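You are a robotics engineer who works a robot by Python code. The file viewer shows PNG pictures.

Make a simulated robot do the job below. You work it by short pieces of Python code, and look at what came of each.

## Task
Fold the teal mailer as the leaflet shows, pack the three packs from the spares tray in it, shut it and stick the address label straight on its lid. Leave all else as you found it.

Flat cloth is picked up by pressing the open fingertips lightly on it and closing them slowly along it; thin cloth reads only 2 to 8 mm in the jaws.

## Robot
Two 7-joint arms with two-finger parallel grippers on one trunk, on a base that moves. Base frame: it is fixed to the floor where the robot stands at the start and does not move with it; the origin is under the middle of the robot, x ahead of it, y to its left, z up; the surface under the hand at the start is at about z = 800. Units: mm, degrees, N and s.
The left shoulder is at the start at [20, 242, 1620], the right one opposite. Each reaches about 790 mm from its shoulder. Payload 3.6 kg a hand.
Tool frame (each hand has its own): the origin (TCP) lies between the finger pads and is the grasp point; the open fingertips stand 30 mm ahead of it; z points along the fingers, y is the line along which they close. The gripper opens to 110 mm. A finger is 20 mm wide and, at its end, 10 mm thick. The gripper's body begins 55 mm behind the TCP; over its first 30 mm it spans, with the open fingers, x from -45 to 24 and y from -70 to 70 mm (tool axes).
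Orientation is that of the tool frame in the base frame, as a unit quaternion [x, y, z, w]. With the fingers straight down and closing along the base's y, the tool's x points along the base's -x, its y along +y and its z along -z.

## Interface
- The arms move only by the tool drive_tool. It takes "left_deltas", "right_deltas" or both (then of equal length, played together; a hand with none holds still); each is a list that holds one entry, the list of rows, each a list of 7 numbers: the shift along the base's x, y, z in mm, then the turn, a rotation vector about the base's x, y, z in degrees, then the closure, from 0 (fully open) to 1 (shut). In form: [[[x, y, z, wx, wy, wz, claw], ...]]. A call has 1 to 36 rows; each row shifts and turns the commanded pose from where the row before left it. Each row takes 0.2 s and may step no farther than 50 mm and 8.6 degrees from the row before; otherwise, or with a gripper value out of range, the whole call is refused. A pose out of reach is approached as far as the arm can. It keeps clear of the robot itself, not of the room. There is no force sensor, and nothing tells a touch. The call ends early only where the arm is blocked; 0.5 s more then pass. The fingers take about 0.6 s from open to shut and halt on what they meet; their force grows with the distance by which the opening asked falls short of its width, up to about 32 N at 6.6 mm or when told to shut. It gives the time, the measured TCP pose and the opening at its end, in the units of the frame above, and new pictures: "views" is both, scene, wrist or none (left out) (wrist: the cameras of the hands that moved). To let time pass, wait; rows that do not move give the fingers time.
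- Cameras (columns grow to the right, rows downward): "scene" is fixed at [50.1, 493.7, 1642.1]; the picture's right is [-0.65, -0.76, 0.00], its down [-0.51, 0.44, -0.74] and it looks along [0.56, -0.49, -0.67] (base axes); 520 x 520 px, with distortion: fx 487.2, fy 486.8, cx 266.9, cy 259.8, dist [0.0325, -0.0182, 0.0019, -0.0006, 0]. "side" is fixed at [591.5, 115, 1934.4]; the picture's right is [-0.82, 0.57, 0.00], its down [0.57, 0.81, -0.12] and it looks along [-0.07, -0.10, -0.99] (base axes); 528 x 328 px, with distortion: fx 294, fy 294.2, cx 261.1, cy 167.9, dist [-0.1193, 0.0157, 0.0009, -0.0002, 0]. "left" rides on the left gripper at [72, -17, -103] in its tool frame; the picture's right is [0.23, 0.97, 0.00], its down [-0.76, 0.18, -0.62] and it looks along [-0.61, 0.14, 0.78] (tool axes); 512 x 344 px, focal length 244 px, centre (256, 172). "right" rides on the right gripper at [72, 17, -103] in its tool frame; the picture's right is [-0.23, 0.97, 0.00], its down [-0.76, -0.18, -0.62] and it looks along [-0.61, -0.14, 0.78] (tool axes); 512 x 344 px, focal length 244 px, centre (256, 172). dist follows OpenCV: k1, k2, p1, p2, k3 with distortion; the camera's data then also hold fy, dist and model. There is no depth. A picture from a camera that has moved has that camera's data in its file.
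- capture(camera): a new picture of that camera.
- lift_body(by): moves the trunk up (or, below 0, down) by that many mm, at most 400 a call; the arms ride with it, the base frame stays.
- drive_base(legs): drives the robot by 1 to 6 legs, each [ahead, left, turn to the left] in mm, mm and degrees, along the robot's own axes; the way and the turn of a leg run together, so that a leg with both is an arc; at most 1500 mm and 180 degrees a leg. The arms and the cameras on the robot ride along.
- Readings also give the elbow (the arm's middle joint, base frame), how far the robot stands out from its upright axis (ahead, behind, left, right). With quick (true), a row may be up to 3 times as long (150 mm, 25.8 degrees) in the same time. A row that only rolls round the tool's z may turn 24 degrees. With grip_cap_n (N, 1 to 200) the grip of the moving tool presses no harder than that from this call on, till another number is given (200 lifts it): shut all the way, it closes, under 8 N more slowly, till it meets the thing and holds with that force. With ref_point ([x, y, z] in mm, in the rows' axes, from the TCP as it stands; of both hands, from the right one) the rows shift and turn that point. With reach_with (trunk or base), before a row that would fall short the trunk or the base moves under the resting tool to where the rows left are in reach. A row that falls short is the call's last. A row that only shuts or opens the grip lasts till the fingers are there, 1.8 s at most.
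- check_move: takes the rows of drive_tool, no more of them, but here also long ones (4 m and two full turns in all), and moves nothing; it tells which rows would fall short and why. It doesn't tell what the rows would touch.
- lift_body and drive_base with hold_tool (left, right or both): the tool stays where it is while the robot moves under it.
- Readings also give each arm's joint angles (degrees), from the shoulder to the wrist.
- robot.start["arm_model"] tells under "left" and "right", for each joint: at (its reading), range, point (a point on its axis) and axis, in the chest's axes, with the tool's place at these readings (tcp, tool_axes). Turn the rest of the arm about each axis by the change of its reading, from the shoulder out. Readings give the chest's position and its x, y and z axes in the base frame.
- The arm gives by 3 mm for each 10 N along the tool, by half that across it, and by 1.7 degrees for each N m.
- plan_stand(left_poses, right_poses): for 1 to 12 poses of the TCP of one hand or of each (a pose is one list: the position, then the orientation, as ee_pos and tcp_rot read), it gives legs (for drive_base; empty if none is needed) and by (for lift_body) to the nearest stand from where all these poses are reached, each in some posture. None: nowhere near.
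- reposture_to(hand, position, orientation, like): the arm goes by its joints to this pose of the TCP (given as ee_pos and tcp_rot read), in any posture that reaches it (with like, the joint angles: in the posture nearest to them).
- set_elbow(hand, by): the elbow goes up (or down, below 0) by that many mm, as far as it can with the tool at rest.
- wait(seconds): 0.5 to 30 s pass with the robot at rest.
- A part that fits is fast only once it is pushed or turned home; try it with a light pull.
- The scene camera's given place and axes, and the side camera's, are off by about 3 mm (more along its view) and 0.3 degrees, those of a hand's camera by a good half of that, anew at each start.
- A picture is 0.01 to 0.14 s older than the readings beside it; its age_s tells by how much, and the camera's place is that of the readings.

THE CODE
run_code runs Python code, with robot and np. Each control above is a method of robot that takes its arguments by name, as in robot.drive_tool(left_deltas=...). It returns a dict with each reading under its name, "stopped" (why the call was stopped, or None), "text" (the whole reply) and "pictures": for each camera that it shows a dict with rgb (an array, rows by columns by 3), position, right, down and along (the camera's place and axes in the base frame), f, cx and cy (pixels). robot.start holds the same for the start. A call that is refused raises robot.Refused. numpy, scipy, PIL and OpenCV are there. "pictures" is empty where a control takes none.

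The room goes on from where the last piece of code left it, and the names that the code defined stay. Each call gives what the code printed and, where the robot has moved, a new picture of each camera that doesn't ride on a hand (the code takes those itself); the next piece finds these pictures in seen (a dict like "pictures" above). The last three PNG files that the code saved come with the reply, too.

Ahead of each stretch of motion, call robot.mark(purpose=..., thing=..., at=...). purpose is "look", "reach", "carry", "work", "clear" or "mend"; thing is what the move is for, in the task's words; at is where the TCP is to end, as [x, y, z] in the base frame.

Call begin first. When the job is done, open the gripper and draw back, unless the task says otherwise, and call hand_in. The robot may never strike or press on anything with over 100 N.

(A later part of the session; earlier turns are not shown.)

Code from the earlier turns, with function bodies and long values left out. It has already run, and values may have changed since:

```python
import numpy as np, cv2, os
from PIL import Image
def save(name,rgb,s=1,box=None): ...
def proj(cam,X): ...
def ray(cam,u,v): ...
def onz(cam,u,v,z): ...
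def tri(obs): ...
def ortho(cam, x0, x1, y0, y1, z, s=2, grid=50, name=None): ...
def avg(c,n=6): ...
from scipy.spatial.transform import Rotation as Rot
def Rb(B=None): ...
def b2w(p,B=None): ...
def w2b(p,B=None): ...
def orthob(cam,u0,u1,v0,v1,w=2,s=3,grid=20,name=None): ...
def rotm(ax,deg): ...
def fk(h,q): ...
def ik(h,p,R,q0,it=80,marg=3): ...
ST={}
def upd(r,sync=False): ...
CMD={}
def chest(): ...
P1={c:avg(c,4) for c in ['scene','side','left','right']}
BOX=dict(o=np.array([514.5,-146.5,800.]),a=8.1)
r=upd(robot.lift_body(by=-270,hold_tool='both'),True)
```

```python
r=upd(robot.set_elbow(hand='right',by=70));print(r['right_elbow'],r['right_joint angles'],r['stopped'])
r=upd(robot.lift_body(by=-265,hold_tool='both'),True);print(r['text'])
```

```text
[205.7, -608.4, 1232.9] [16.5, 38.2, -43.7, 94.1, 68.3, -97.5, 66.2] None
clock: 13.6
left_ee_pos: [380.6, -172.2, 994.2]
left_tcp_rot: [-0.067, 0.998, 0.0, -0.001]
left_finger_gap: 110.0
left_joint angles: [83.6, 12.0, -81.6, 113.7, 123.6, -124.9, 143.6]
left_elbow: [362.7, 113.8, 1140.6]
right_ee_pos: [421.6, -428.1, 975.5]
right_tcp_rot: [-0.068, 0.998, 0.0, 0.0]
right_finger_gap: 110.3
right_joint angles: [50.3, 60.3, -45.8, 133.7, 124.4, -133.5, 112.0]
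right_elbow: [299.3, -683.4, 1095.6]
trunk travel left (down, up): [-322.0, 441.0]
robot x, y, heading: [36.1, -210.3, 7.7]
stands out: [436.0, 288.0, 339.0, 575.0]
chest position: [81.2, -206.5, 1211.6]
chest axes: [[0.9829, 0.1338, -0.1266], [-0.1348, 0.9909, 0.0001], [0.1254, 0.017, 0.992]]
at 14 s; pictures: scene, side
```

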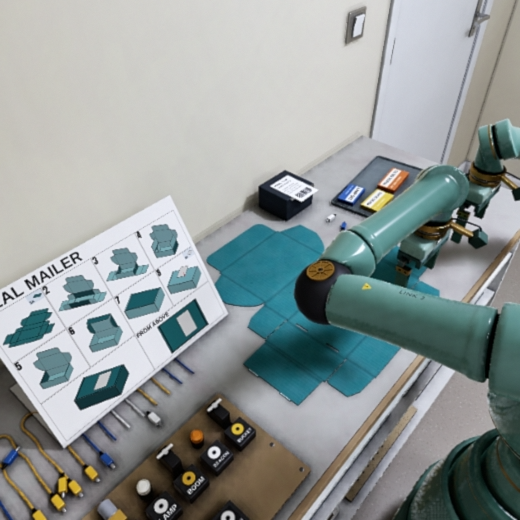

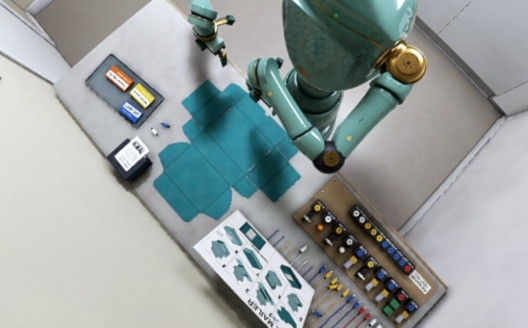

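```python
from scipy.spatial.transform import Slerp
from scipy.interpolate import PchipInterpolator
R0=np.diag([-1.,1,-1])
def RV(*v): return Rot.from_rotvec(np.radians(v)).as_matrix()
def ori(yaw=0,tu=0,tv=0):
    # box-frame orientation: yaw about up, then tilt about u and v
    return RV(0,tv,0)@RV(tu,0,0)@RV(0,0,yaw)@R0
def pose(ref,Rbx,gap,off=(0,0,30),B=None):
    R=Rb(B)@Rbx
    return [b2w(ref,B)-R@np.asarray(off,float),R,float(np.clip(1-gap/110.,0,1))]
def lerp(a,b,t):
    rv=Rot.from_matrix(b[1]@a[1].T).as_rotvec()
    return [a[0]+(b[0]-a[0])*t,Rot.from_rotvec(rv*t).as_matrix()@a[1],a[2]+(b[2]-a[2])*t]
def spline(start,wps):
    # wps: list of (pose,nrows); smooth monotone interpolation, at rest at both ends
    ps=[start]+[w[0] for w in wps]; T=np.r_[0,np.cumsum([w[1] for w in wps])].astype(float)
    Tx=np.r_[-1,T,T[-1]+1]; pad=lambda A:np.vstack([A[:1],A,A[-1:]])
    fp=PchipInterpolator(Tx,pad(np.array([np.r_[p[0],p[2]] for p in ps])))
    ang=np.r_[0,np.cumsum([Rot.from_matrix(b[1]@a[1].T).magnitude()+1e-9 for a,b in zip(ps,ps[1:])])]
    fa=PchipInterpolator(Tx,pad(ang[:,None])[:,0])
    out=[]
    for t in range(1,int(T[-1])+1):
        i=min(np.searchsorted(T,t-1e-6)-1,len(ps)-2)
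        s=np.clip((fa(t)-ang[i])/(ang[i+1]-ang[i]),0,1); v=fp(t)
        out.append([v[:3],lerp(ps[i],ps[i+1],s)[1],float(np.clip(v[3],0,1))])
    return out
def rows(start,path):
    o=[];a=start
    for b in path:
        o.append([float(x) for x in np.r_[b[0]-a[0],np.degrees(Rot.from_matrix(b[1]@a[1].T).as_rotvec()),b[2]]]);a=b
    return o
def meas(h):
    return [np.array(ST[h+'_ee_pos'],float),Rot.from_quat(ST[h+'_tcp_rot']).as_matrix(),ST[h+'_finger_gap']]
def report(hs=('left','right')):
    for h in hs:
        m=meas(h);c=CMD[h]
        print(h,'tip',np.round(w2b(m[0]+m[1]@[0,0,30]),1),'err',np.round((m[0]-c[0])@Rb(),1),'rot',np.round(np.degrees(Rot.from_matrix(m[1]@c[1].T).as_rotvec())@Rb(),1),'gap',m[2],'/',round(110*(1-c[2]),1),'q',np.round(ST[h+'_joint angles']),'elb',np.round(w2b(ST[h+'_elbow'])))
def chk(L=None,R=None):
    kw={}
    n=max(len(L or []),len(R or []))
    for h,p in(('left',L),('right',R)):
        if p:
            p=p+[p[-1]]*(n-len(p)); rw=np.array(rows(CMD[h],p))
            print(h,n,'max step',np.linalg.norm(rw[:,:3],axis=1).max().round(1),np.linalg.norm(rw[:,3:6],axis=1).max().round(1))
            if n>36: p=[p[int(i)] for i in np.linspace(0,n-1,36).round()]
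            kw[h+'_deltas']=[rows(CMD[h],p)]
    print(robot.check_move(**kw)['text'])
LOG=[]
def go(L=None,R=None,**kw):
    n=max(len(L or []),len(R or []))
    ps={h:p+[p[-1]]*(n-len(p)) for h,p in(('left',L),('right',R)) if p}
    k=int(np.ceil(n/36)); cuts=np.linspace(0,n,k+1).round().astype(int)
    for a,b in zip(cuts,cuts[1:]):
        args={h+'_deltas':[rows(CMD[h],p[a:b])] for h,p in ps.items()}
        r=upd(robot.drive_tool(**args,**kw))
        for h,p in ps.items(): CMD[h]=list(p[b-1])
        odd=[l for l in r['text'].split('\n') if not l.split(':')[0] in r]
        if r['stopped'] or odd:
            print('STOP',r['stopped'],odd); report(); return False
    report(tuple(ps)); return True
def sp(h,*wps): return spline(CMD[h],list(wps))
def shift(p,d,gap=None): return [p[0]+Rb()@np.asarray(d,float),p[1],p[2] if gap is None else 1-gap/110.]
def cap(c): return robot.capture(camera=c)['pictures'][c]
def look(s=2):
    global C
    C={c:avg(c,2) for c in['left','right','scene','side']}
    save('a.png',C['left']['rgb'],s);save('b.png',C['right']['rgb'],s)
    a=Image.fromarray(C['scene']['rgb']).crop((180,130,500,450)).resize((960,960),Image.LANCZOS)
    b=Image.fromarray(C['side']['rgb']).crop((110,30,350,270)).resize((960,960),Image.LANCZOS)
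    im=Image.new('RGB',(1920,960));im.paste(a,(0,0));im.paste(b,(960,0));im.save('c.png')
Lh=pose([25,60,18],ori(-90),60)
Rh=pose([-159,-75,18],ori(90,tv=-2.5),100,off=(0,50,30))
L=sp('left',(Lh,14));R=sp('right',(Rh,14))
chk(L,R)
```

```text
left 14 max step 24.0 9.5
right 14 max step 24.3 9.6
every row is in reach
at 14 s; pictures: scene, side
```

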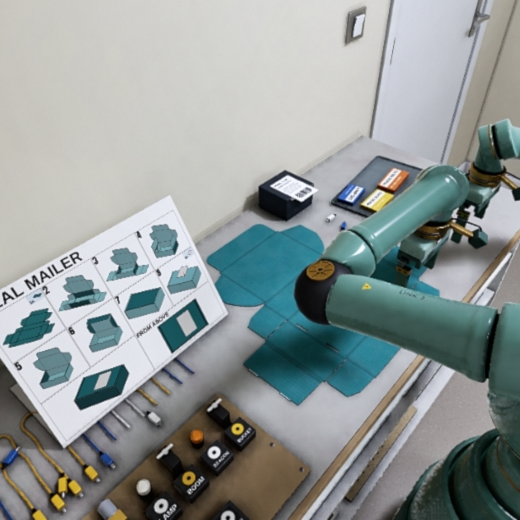

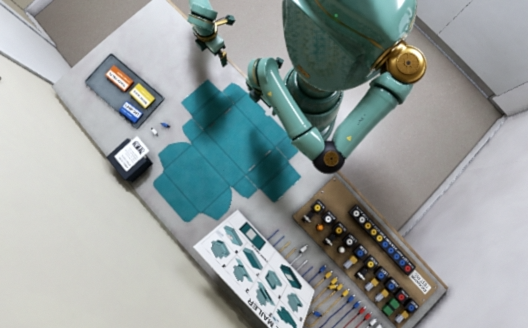

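```python
robot.mark(purpose='reach',thing='front wall of the teal mailer',at=[float(x) for x in Rh[0]])
go(sp('left',(Lh,16)),sp('right',(Rh,16)))
look()
orthob(C['right'],-200,0,-200,20,w=3,s=5,grid=10,name='d.png')
```

```text
left tip [27.7 60.1 18.7] err [2.9 0.2 0.7] rot [-0.1  0.2  0.3] gap 60.3 / 60.0 q [  55.    9.  -55.   77.   87. -125.    4.] elb [-171.  265.  208.]
right tip [-110.9  -75.4   20.2] err [-1.9 -0.4  0. ] rot [ 0.1 -0.1 -0.1] gap 100.1 / 100.0 q [  42.   22.  -61.  114.   93. -137.   32.] elb [-233. -330.  170.]
at 17 s; pictures: scene, side, b.png, c.png, d.png
```

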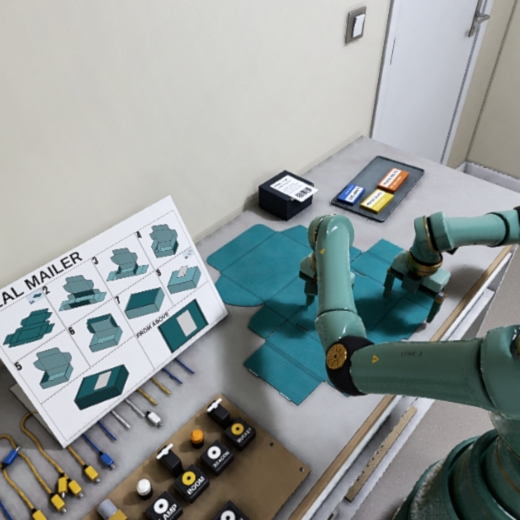

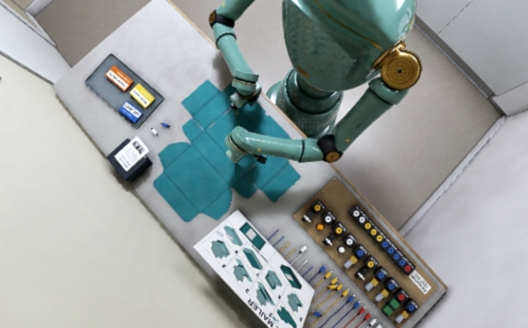

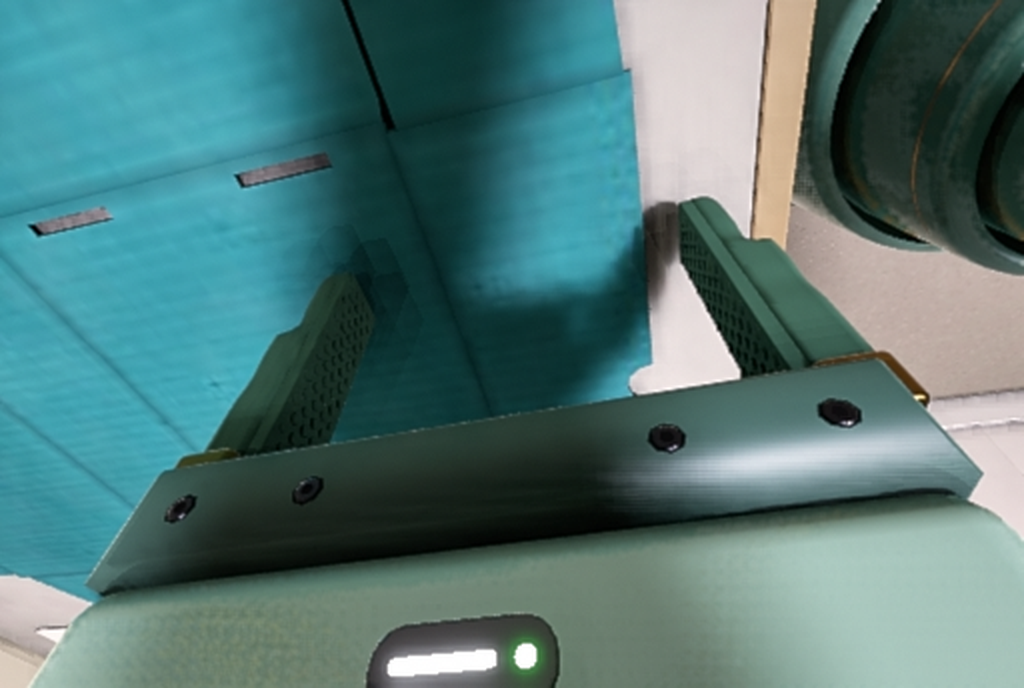

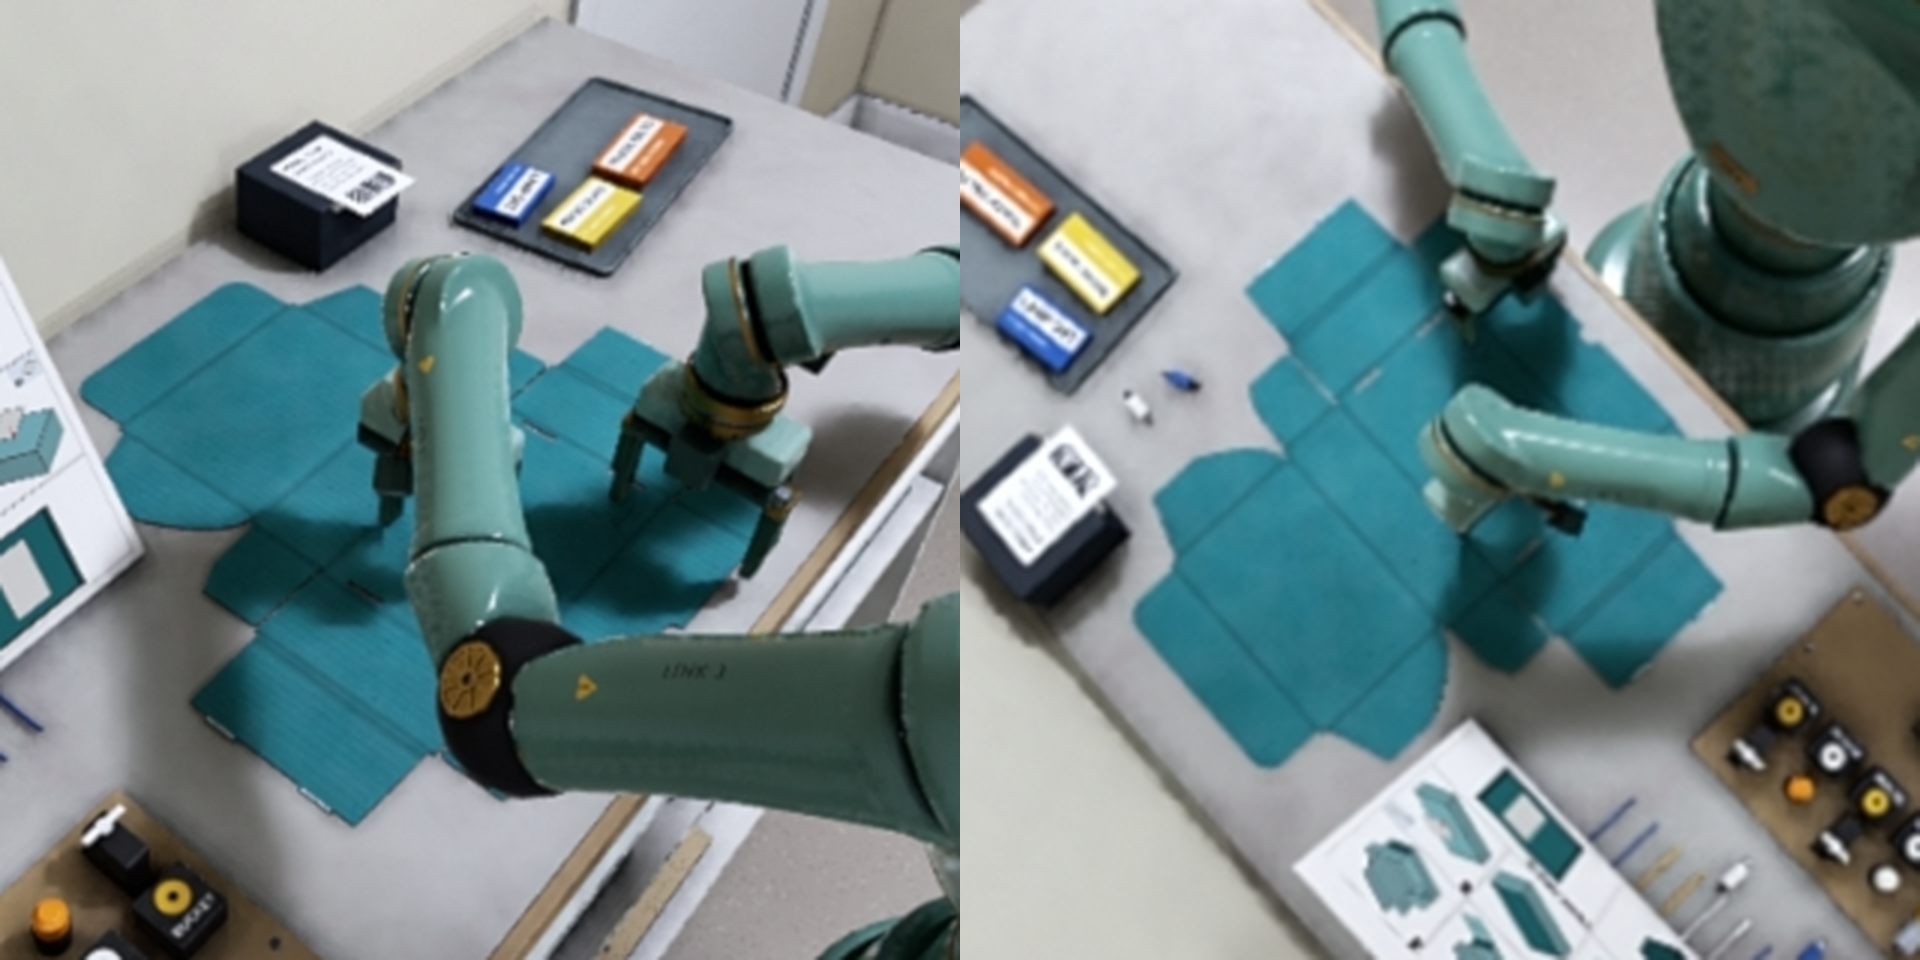

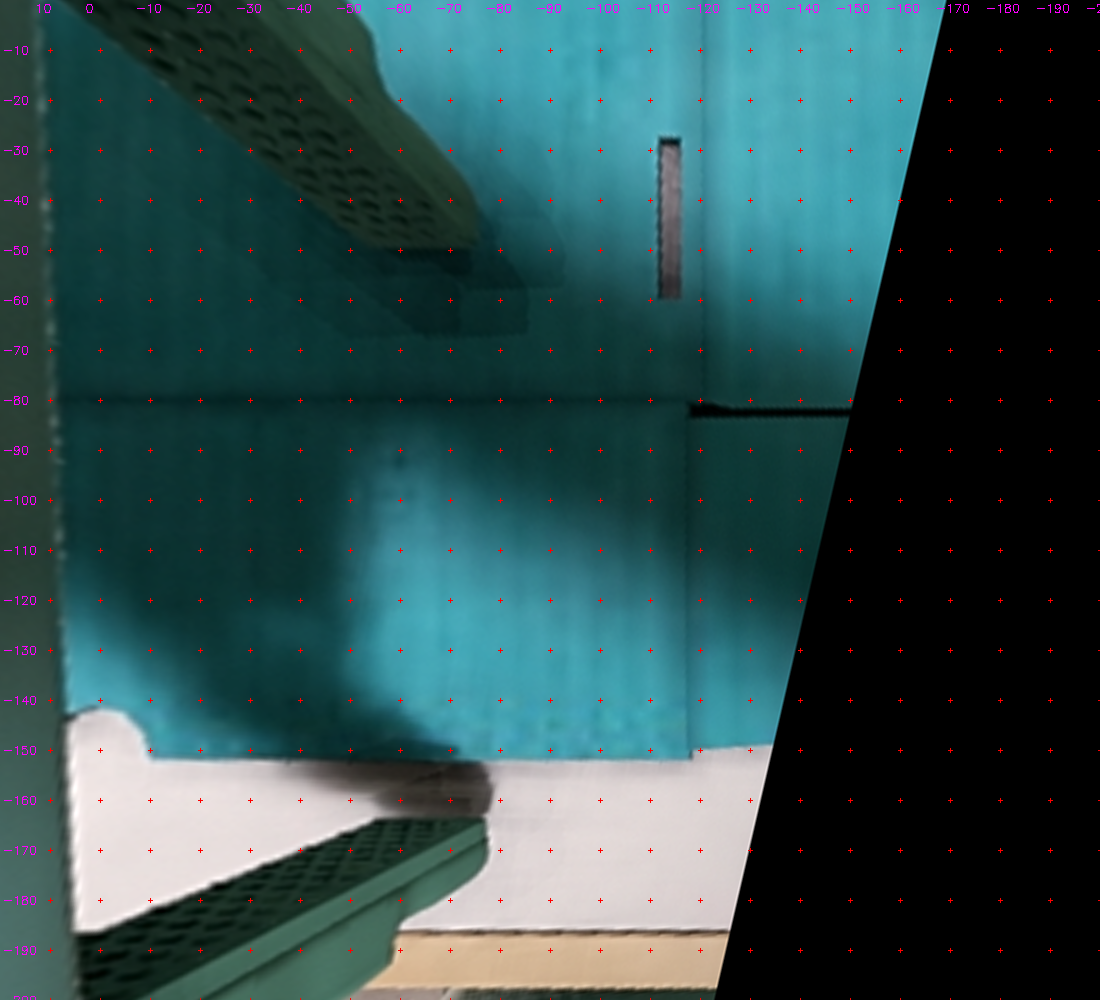

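```python
robot.mark(purpose='work',thing='front wall of the teal mailer',at=[float(x) for x in b2w([-105,-75,32])])
Lp=pose([25,60,-2.5],ori(-90),60)
Rp=pose([-155,-75,-1.0],ori(90,tv=-2.5),100,off=(0,50,30))
go(sp('left',(Lp,5)),sp('right',(Rp,5)))
c=cap('right');save('a.png',c['rgb'],5,(270,30,420,190))
```

```text
left tip [24.3 59.2  2.2] err [-0.7 -0.6  4.7] rot [-0.2  0.1  0.2] gap 59.8 / 60.0 q [  54.    8.  -55.   75.   83. -122.    1.] elb [-175.  267.  203.]
right tip [-108.4  -74.8    1.2] err [-3.2  0.1  0. ] rot [ 0.2  0.4 -0.2] gap 99.7 / 100.0 q [  39.   21.  -60.  111.   88. -134.   26.] elb [-246. -329.  160.]
at 19 s; pictures: scene, side, a.png
```

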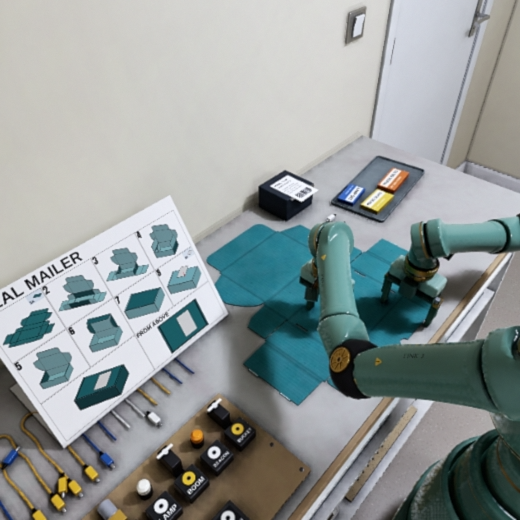

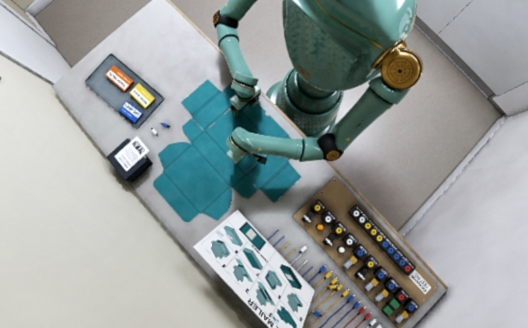

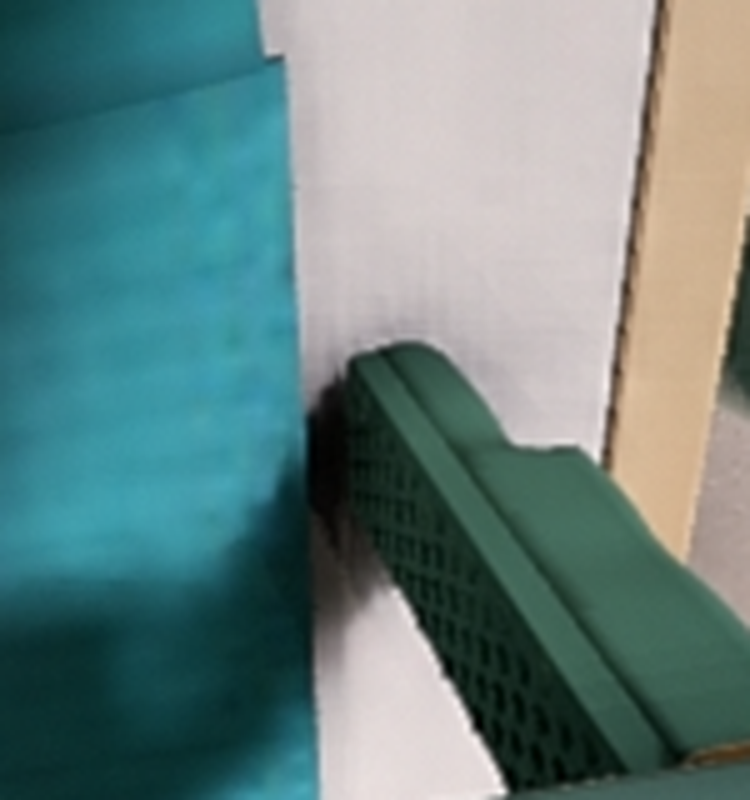

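```python
Rp=pose([-146.5,-75,-1.5],ori(90,tv=-2.5),100,off=(0,50,30))
go(R=sp('right',(Rp,3)));report(['left'])
c=cap('right');save('a.png',c['rgb'],5,(270,30,420,190))
```

```text
right tip [-100.9  -75.7    1.8] err [-3.9 -0.7  1.1] rot [0.  0.9 0. ] gap 100.8 / 100.0 q [  40.   20.  -59.  109.   88. -134.   25.] elb [-244. -328.  159.]
left tip [26.  59.5  2.5] err [ 0.9 -0.5  5. ] rot [-0.1 -0.1  0.3] gap 59.8 / 60.0 q [  54.    8.  -55.   75.   83. -122.    1.] elb [-175.  267.  203.]
at 20 s; pictures: scene, side, a.png
```

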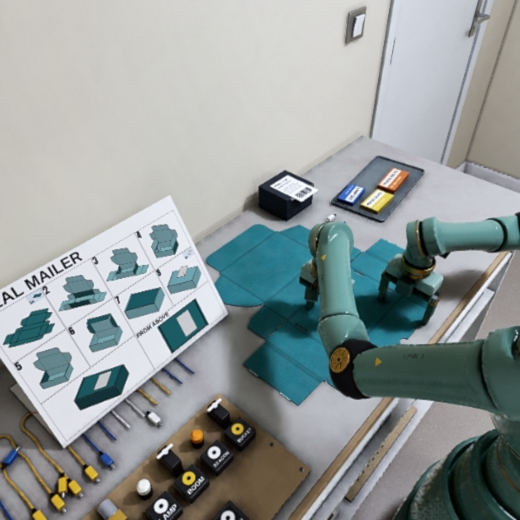

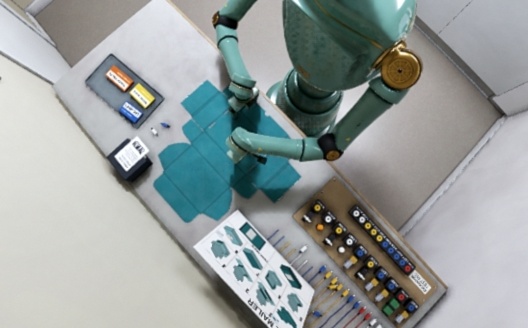

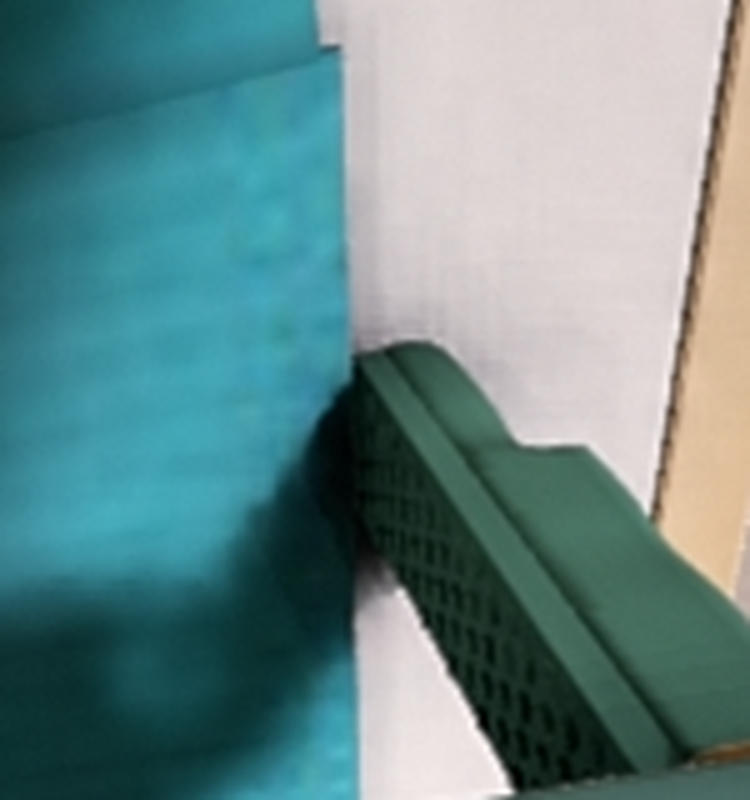

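```python
def arcF(th,d=4.0):
    t=np.radians(th);Rr=72.5-d
    return pose([-78-Rr*np.cos(t)-1.5*np.sin(t),-75,1.5+Rr*np.sin(t)-1.5*np.cos(t)],ori(90,tv=-2.5),100,off=(0,50,30))
go(R=[arcF(t) for t in [2,6,12,19,26,32,35]]);report(['left'])
c=cap('right');save('a.png',c['rgb'],2)
```

```text
right tip [-84.7 -77.   40.8] err [ 0.3 -2.  -0.9] rot [ 0.1 -0.  -0.1] gap 100.0 / 100.0 q [  47.   21.  -60.  111.   98. -139.   32.] elb [-216. -328.  185.]
left tip [26.5 59.6  2.4] err [ 1.5 -0.3  4.9] rot [-0.1 -0.1  0.3] gap 60.5 / 60.0 q [  54.    8.  -55.   75.   83. -122.    1.] elb [-175.  267.  203.]
at 21 s; pictures: scene, side, a.png
```

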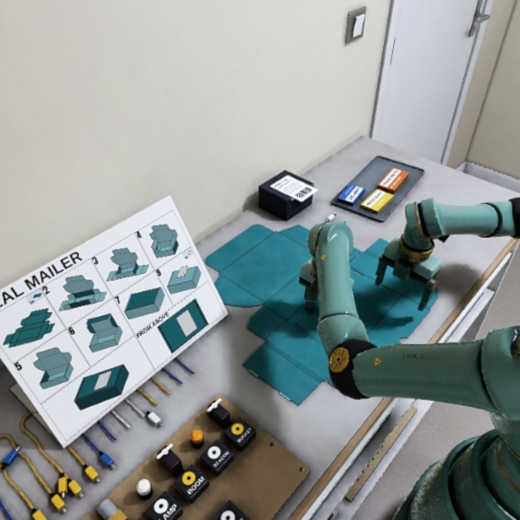

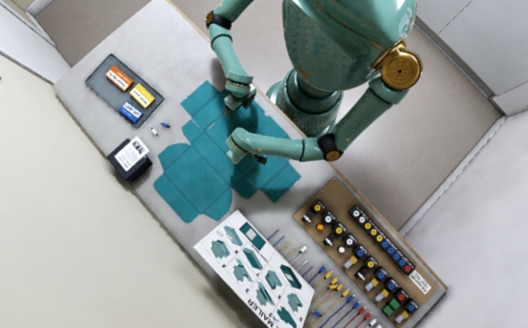

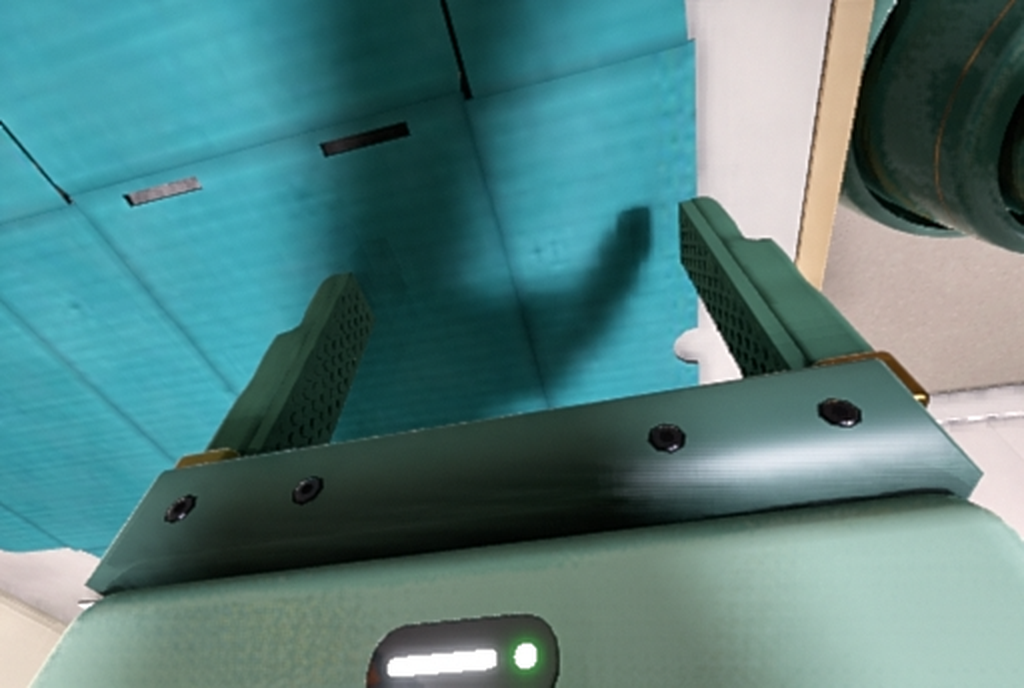

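```python
HB=78.8;WH=72.5;VS=122.7;VE=119.3;TW=1.25
def T(R=np.eye(3),t=(0,0,0)):
    M=np.eye(4);M[:3,:3]=R;M[:3,3]=t;return M
def hinge(p,ax,a):
    R=rotm(ax,a);p=np.array(p,float);return T(R,p-R@p)
def panels(A):
    g=lambda k:A.get(k,0.)
    out={}
    def add(n,M,poly): out[n]=(M,np.array([[u,v,TW] for u,v in poly]))
    I=np.eye(4)
    add('base',I,[(-HB,-VS),(-HB,VS),(HB,VS),(HB,-VS)])
    for n,s in(('F',-1),('B',1)):
        M=hinge([s*HB,0,TW],[0,-s,0],g(n))
        add(n,M,[(s*HB,-VE),(s*HB,VE),(s*(HB+WH),VE),(s*(HB+WH),-VE)])
        for m,k in(('L',1),('R',-1)):
            add('e'+n+m,M@hinge([0,k*VE,TW],[k,0,0],g('e'+n+m)),[(s*81.5,k*VE),(s*81.5,k*189),(s*85,k*193.5),(s*133.5,k*193.5),(s*146,k*168),(s*149.5,k*VE)])
    ML=out['B'][0]@hinge([HB+WH,0,TW],[0,-1,0],g('lid'))
    add('lid',ML,[(HB+WH,-112),(HB+WH,112),(307,112),(307,-112)])
    add('tuck',ML@hinge([307,0,TW],[0,-1,0],g('tuck')),[(307,-108),(307,108),(358,107),(369,101),(373,90),(373,-90),(369,-101),(358,-107)])
    for m,k in(('L',1),('R',-1)):
        add('w'+m,ML@hinge([0,k*112,TW],[k,0,0],g('w'+m)),[(153,k*112),(158,k*126),(167,k*139),(181,k*152),(201,k*165),(222,k*175),(238,k*177),(277,k*176),(300,k*112)])
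        M1=hinge([0,k*VS,TW],[k,0,0],g('s'+m)); add('s'+m,M1,[(-78.5,k*VS),(-78.5,k*195),(78.5,k*195),(78.5,k*VS)])
        M2=M1@hinge([0,k*195,TW],[k,0,0],g('t'+m)); add('t'+m,M2,[(-76.5,k*195),(-76.5,k*201.7),(76.5,k*201.7),(76.5,k*195)])
        M3=M2@hinge([0,k*201.7,TW],[k,0,0],g('i'+m)); add('i'+m,M3,[(-76.5,k*201.7),(-73.5,k*272.3),(73.5,k*272.3),(76.5,k*201.7)])
        add('s1'+m,I,[(-58,k*113.5),(-26,k*113.5),(-26,k*118),(-58,k*118)]);add('s2'+m,I,[(58,k*113.5),(26,k*113.5),(26,k*118),(58,k*118)])
    return out
def ppt(A,n,u,v,w=TW,B=None):
    M=panels(A)[n][0];return b2w(M[:3,:3]@np.array([u,v,w])+M[:3,3],B)
def overlay(cam,A,s=2,box=None,B=None,only=None,col=(255,40,40)):
    im=Image.fromarray(cam['rgb']);x0=y0=0
    if box: im=im.crop(box);x0,y0=box[:2]
    im=np.array(im.resize((int(im.width*s),int(im.height*s)),Image.LANCZOS))
    for n,(M,poly) in panels(A).items():
        if only and n not in only: continue
        W=b2w(poly@M[:3,:3].T+M[:3,3],B)
        for a,b in zip(W,np.roll(W,-1,0)):
            k=max(2,int(np.linalg.norm(a-b)/4)); X=a+np.linspace(0,1,k)[:,None]*(b-a)
            X=X[(X-cam['position'])@cam['along']>15]
            for p in proj(cam,X):
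                if abs(p).max()<3000: cv2.circle(im,(int(round((p[0]+.5-x0)*s-.5)),int(round((p[1]+.5-y0)*s-.5))),1,col,-1)
    return im
def show(A,B=None,only=None):
    Image.fromarray(overlay(C['left'],A,2.5,(0,0,512,260),B,only)).save('a.png');Image.fromarray(overlay(C['right'],A,2.5,(0,0,512,260),B,only)).save('b.png')
    a=overlay(C['scene'],A,3,(180,150,500,470),B,only);b=overlay(C['side'],A,4,(120,30,360,270),B,only)
    Image.fromarray(np.hstack([a,b])).save('c.png')
look();A={};show(A)
```

```text
at 21 s; pictures: a.png, b.png, c.png
```

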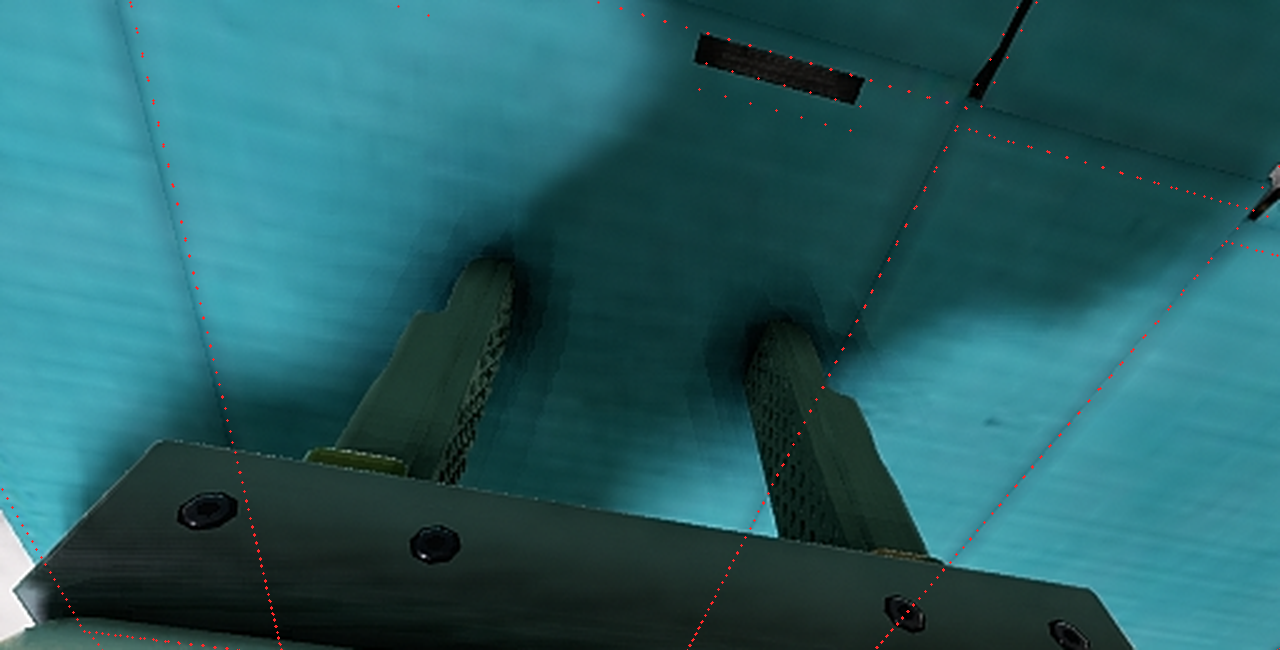

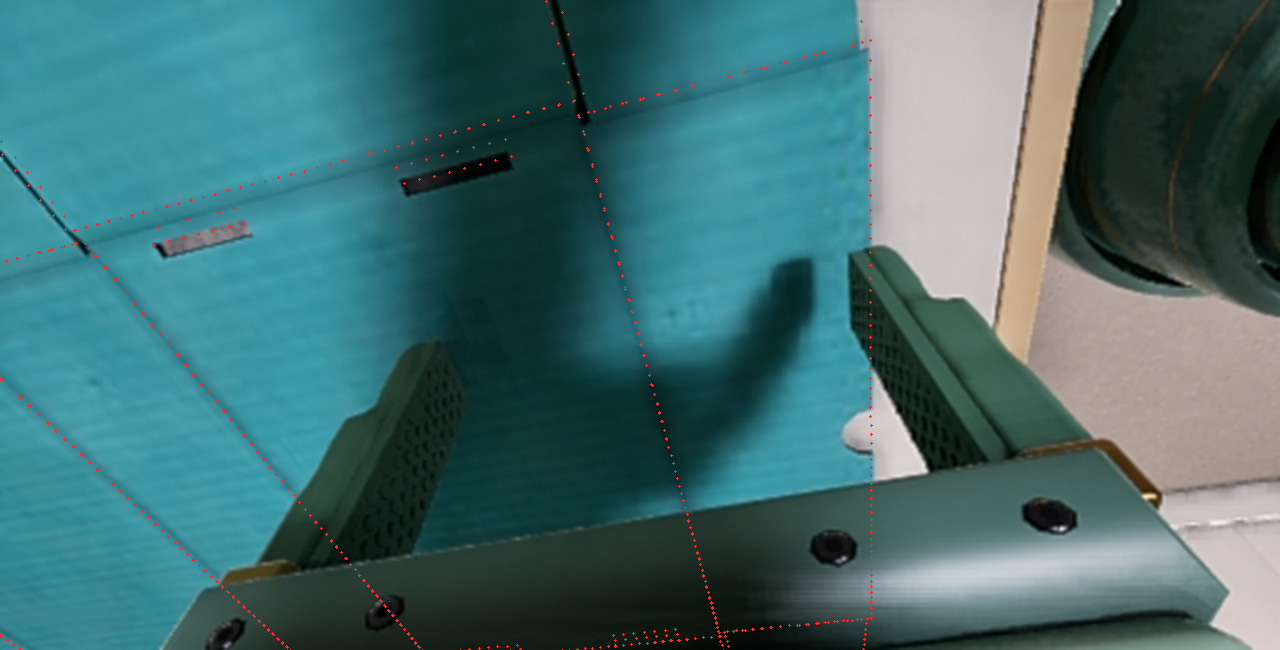

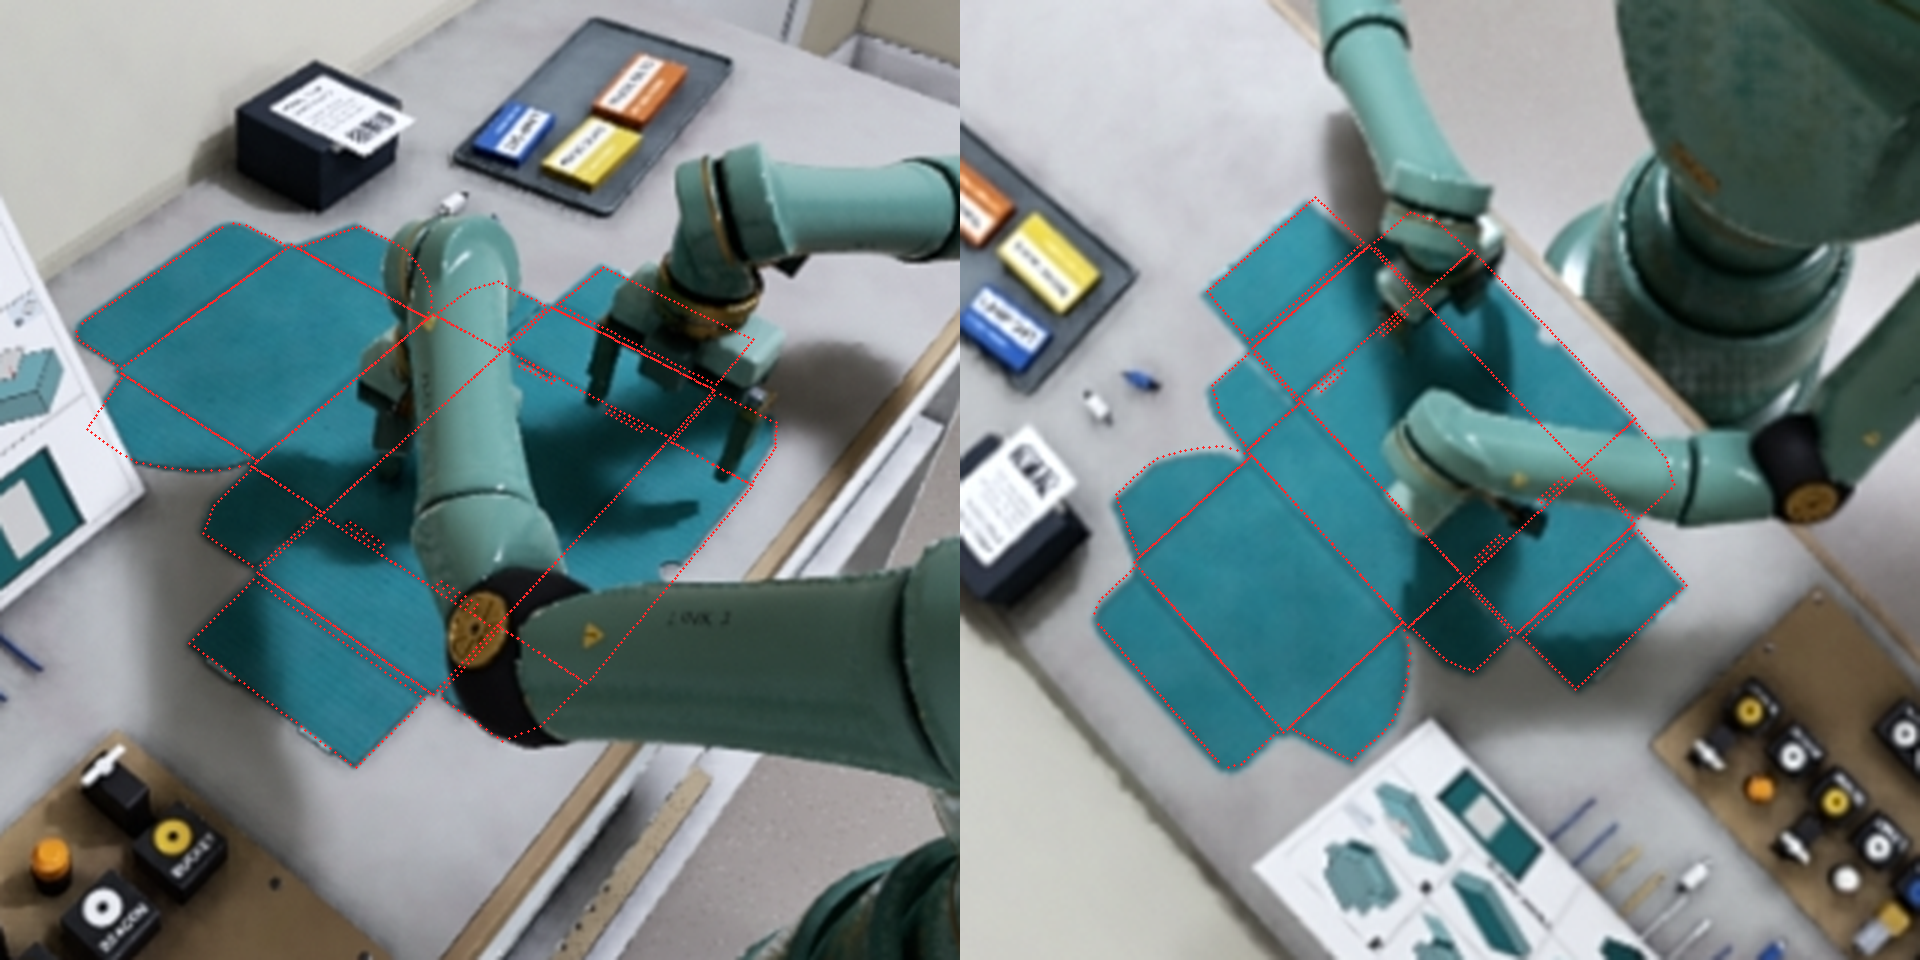

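```python
BOX['o']=b2w([-0.3,2.5,0])
TAB=dict(o=BOX['o'].copy(),a=BOX['a'])   # fixed table frame
Ld=shift(CMD['left'],[-90,0,1.2])
L=sp('left',(Ld,10))
Rpre=pose([-255,-75,25],ori(90,tv=-28),100,off=(0,50,30))
R=sp('right',(Rpre,10))
chk(L,R)
Ru=pose([-236,-75,-20],ori(90,tv=-28),100,off=(0,50,30))
chk(L+[Ld]*4,sp('right',(Rpre,10),(Ru,4)))
cam=C['side']
for px in [(325,68),(300,55),(345,72),(310,100),(300,85)]:
    print(px,[np.round(w2b(onz(cam,*px,z))) for z in (800,950,1100)])
```

```text
left 10 max step 13.3 0.0
right 10 max step 20.6 3.8
right hand would fall short: row 7, 8, 9, 10 (row 7: the arm would meet the robot's body; short by 15.0 mm and 3.0 degrees; the last pose is in reach with the trunk moved by 150.0 mm; with reach_with the robot looks for a place from which the rows are in reach)
left 14 max step 13.3 0.0
right 14 max step 20.6 3.8
right hand would fall short: row 7, 8, 9, 10 (row 7: the arm would meet the robot's body; short by 15.0 mm and 3.0 degrees; the last pose is in reach with the trunk moved by 50.0 mm; with reach_with the robot looks for a place from which the rows are in reach)
(325, 68) [array([-460.,   16.,    0.]), array([-384.,   47.,  150.]), array([-307.,   77.,  300.])]
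(300, 55) [array([-424.,  -96.,    0.]), array([-352.,  -50.,  150.]), array([-281.,   -5.,  300.])]
(345, 72) [array([-510.,   85.,    0.]), array([-427.,  106.,  150.]), array([-344.,  128.,  300.])]
(310, 100) [array([-314.,   74.,    0.]), array([-258.,   96.,  150.]), array([-201.,  119.,  300.])]
(300, 85) [array([-330.,    0.,    0.]), array([-271.,   33.,  150.]), array([-212.,   65.,  300.])]
at 21 s; pictures: scene, side
```

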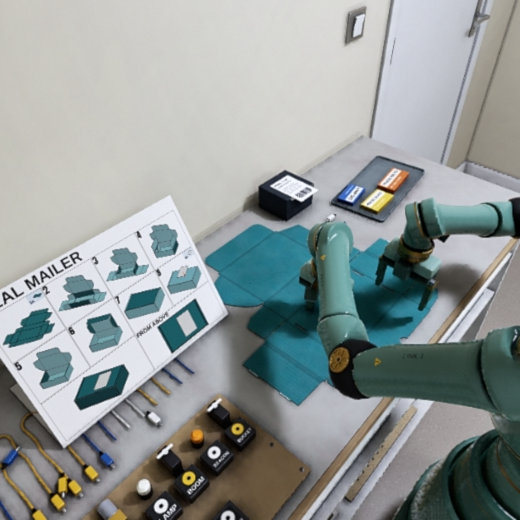

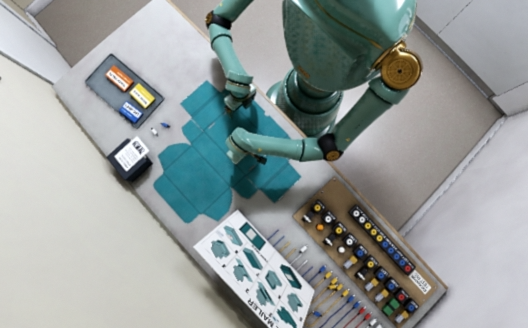

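```python
DR=78
Ld=shift(CMD['left'],[-DR,0,1.2]);L=sp('left',(Ld,10))
E=-151.5-DR
for tv,v in [(-20,-100),(-25,-100),(-28,-105)]:
    t=np.radians(-tv);ax=np.array([np.sin(t),0,-np.cos(t)]);nn=np.array([np.cos(t),0,np.sin(t)])
    e=np.array([E,v,0.])
    Rpre=pose(e-7*nn-12*ax,ori(90,tv=tv),100,off=(0,50,30))
    Ru=pose(e-4*nn+22*ax,ori(90,tv=tv),100,off=(0,50,30))
    print(tv,v);chk(L+[Ld]*4,sp('right',(Rpre,10),(Ru,4)))
```

```text
-20 -100
left 14 max step 11.5 0.0
right 14 max step 17.8 2.6
every row is in reach
-25 -100
left 14 max step 11.5 0.0
right 14 max step 18.5 3.3
right hand would fall short: row 8, 9, 10 (row 8: the arm would meet the robot's body; short by 8.0 mm and 2.0 degrees; another posture of the arm reaches the last pose; with reach_with the robot looks for a place from which the rows are in reach)
-28 -105
left 14 max step 11.5 0.0
right 14 max step 19.0 3.8
right hand would fall short: row 8, 9, 10 (row 8: the arm would meet the robot's body; short by 14.0 mm and 3.0 degrees; the last pose is in reach with the trunk moved by 50.0 mm; with reach_with the robot looks for a place from which the rows are in reach)
at 21 s; pictures: scene, side
```

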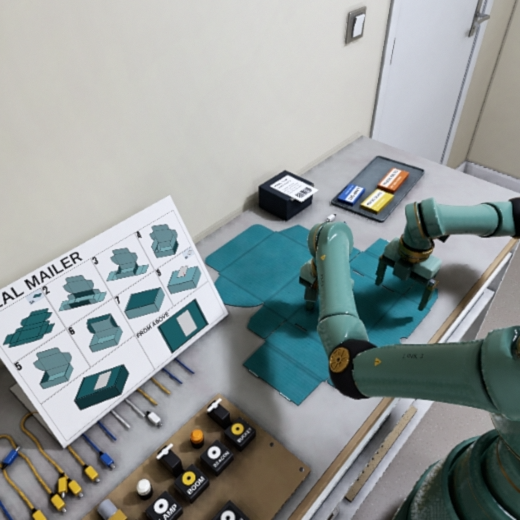

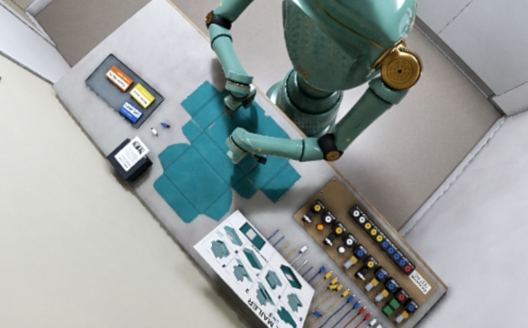

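```python
tv,v=-20,-100
t=np.radians(-tv);ax=np.array([np.sin(t),0,-np.cos(t)]);nn=np.array([np.cos(t),0,np.sin(t)]);e=np.array([E,v,0.])
Rpre=pose(e-7*nn-12*ax,ori(90,tv=tv),100,off=(0,50,30))
robot.mark(purpose='work',thing='teal mailer: slide its front wall over the table edge',at=[float(x) for x in Ld[0]])
go(L,sp('right',(Rpre,10)))
BOX['o']=b2w([-DR,0,0])
look();show(A)
```

```text
left tip [-50.   58.1   4. ] err [2.7 0.6 5.3] rot [-0.   0.   0.1] gap 60.5 / 60.0 q [  46.   15.  -59.   96.   88. -130.   18.] elb [-210.  298.  176.]
right tip [-196.7 -101.9   26.4] err [-3.6 -1.9  0.4] rot [-0.  -0.2 -0.1] gap 100.0 / 100.0 q [  92.   16. -131.  139.   67.  -99.   76.] elb [-117. -315.  360.]
at 25 s; pictures: scene, side, a.png, b.png, c.png
```

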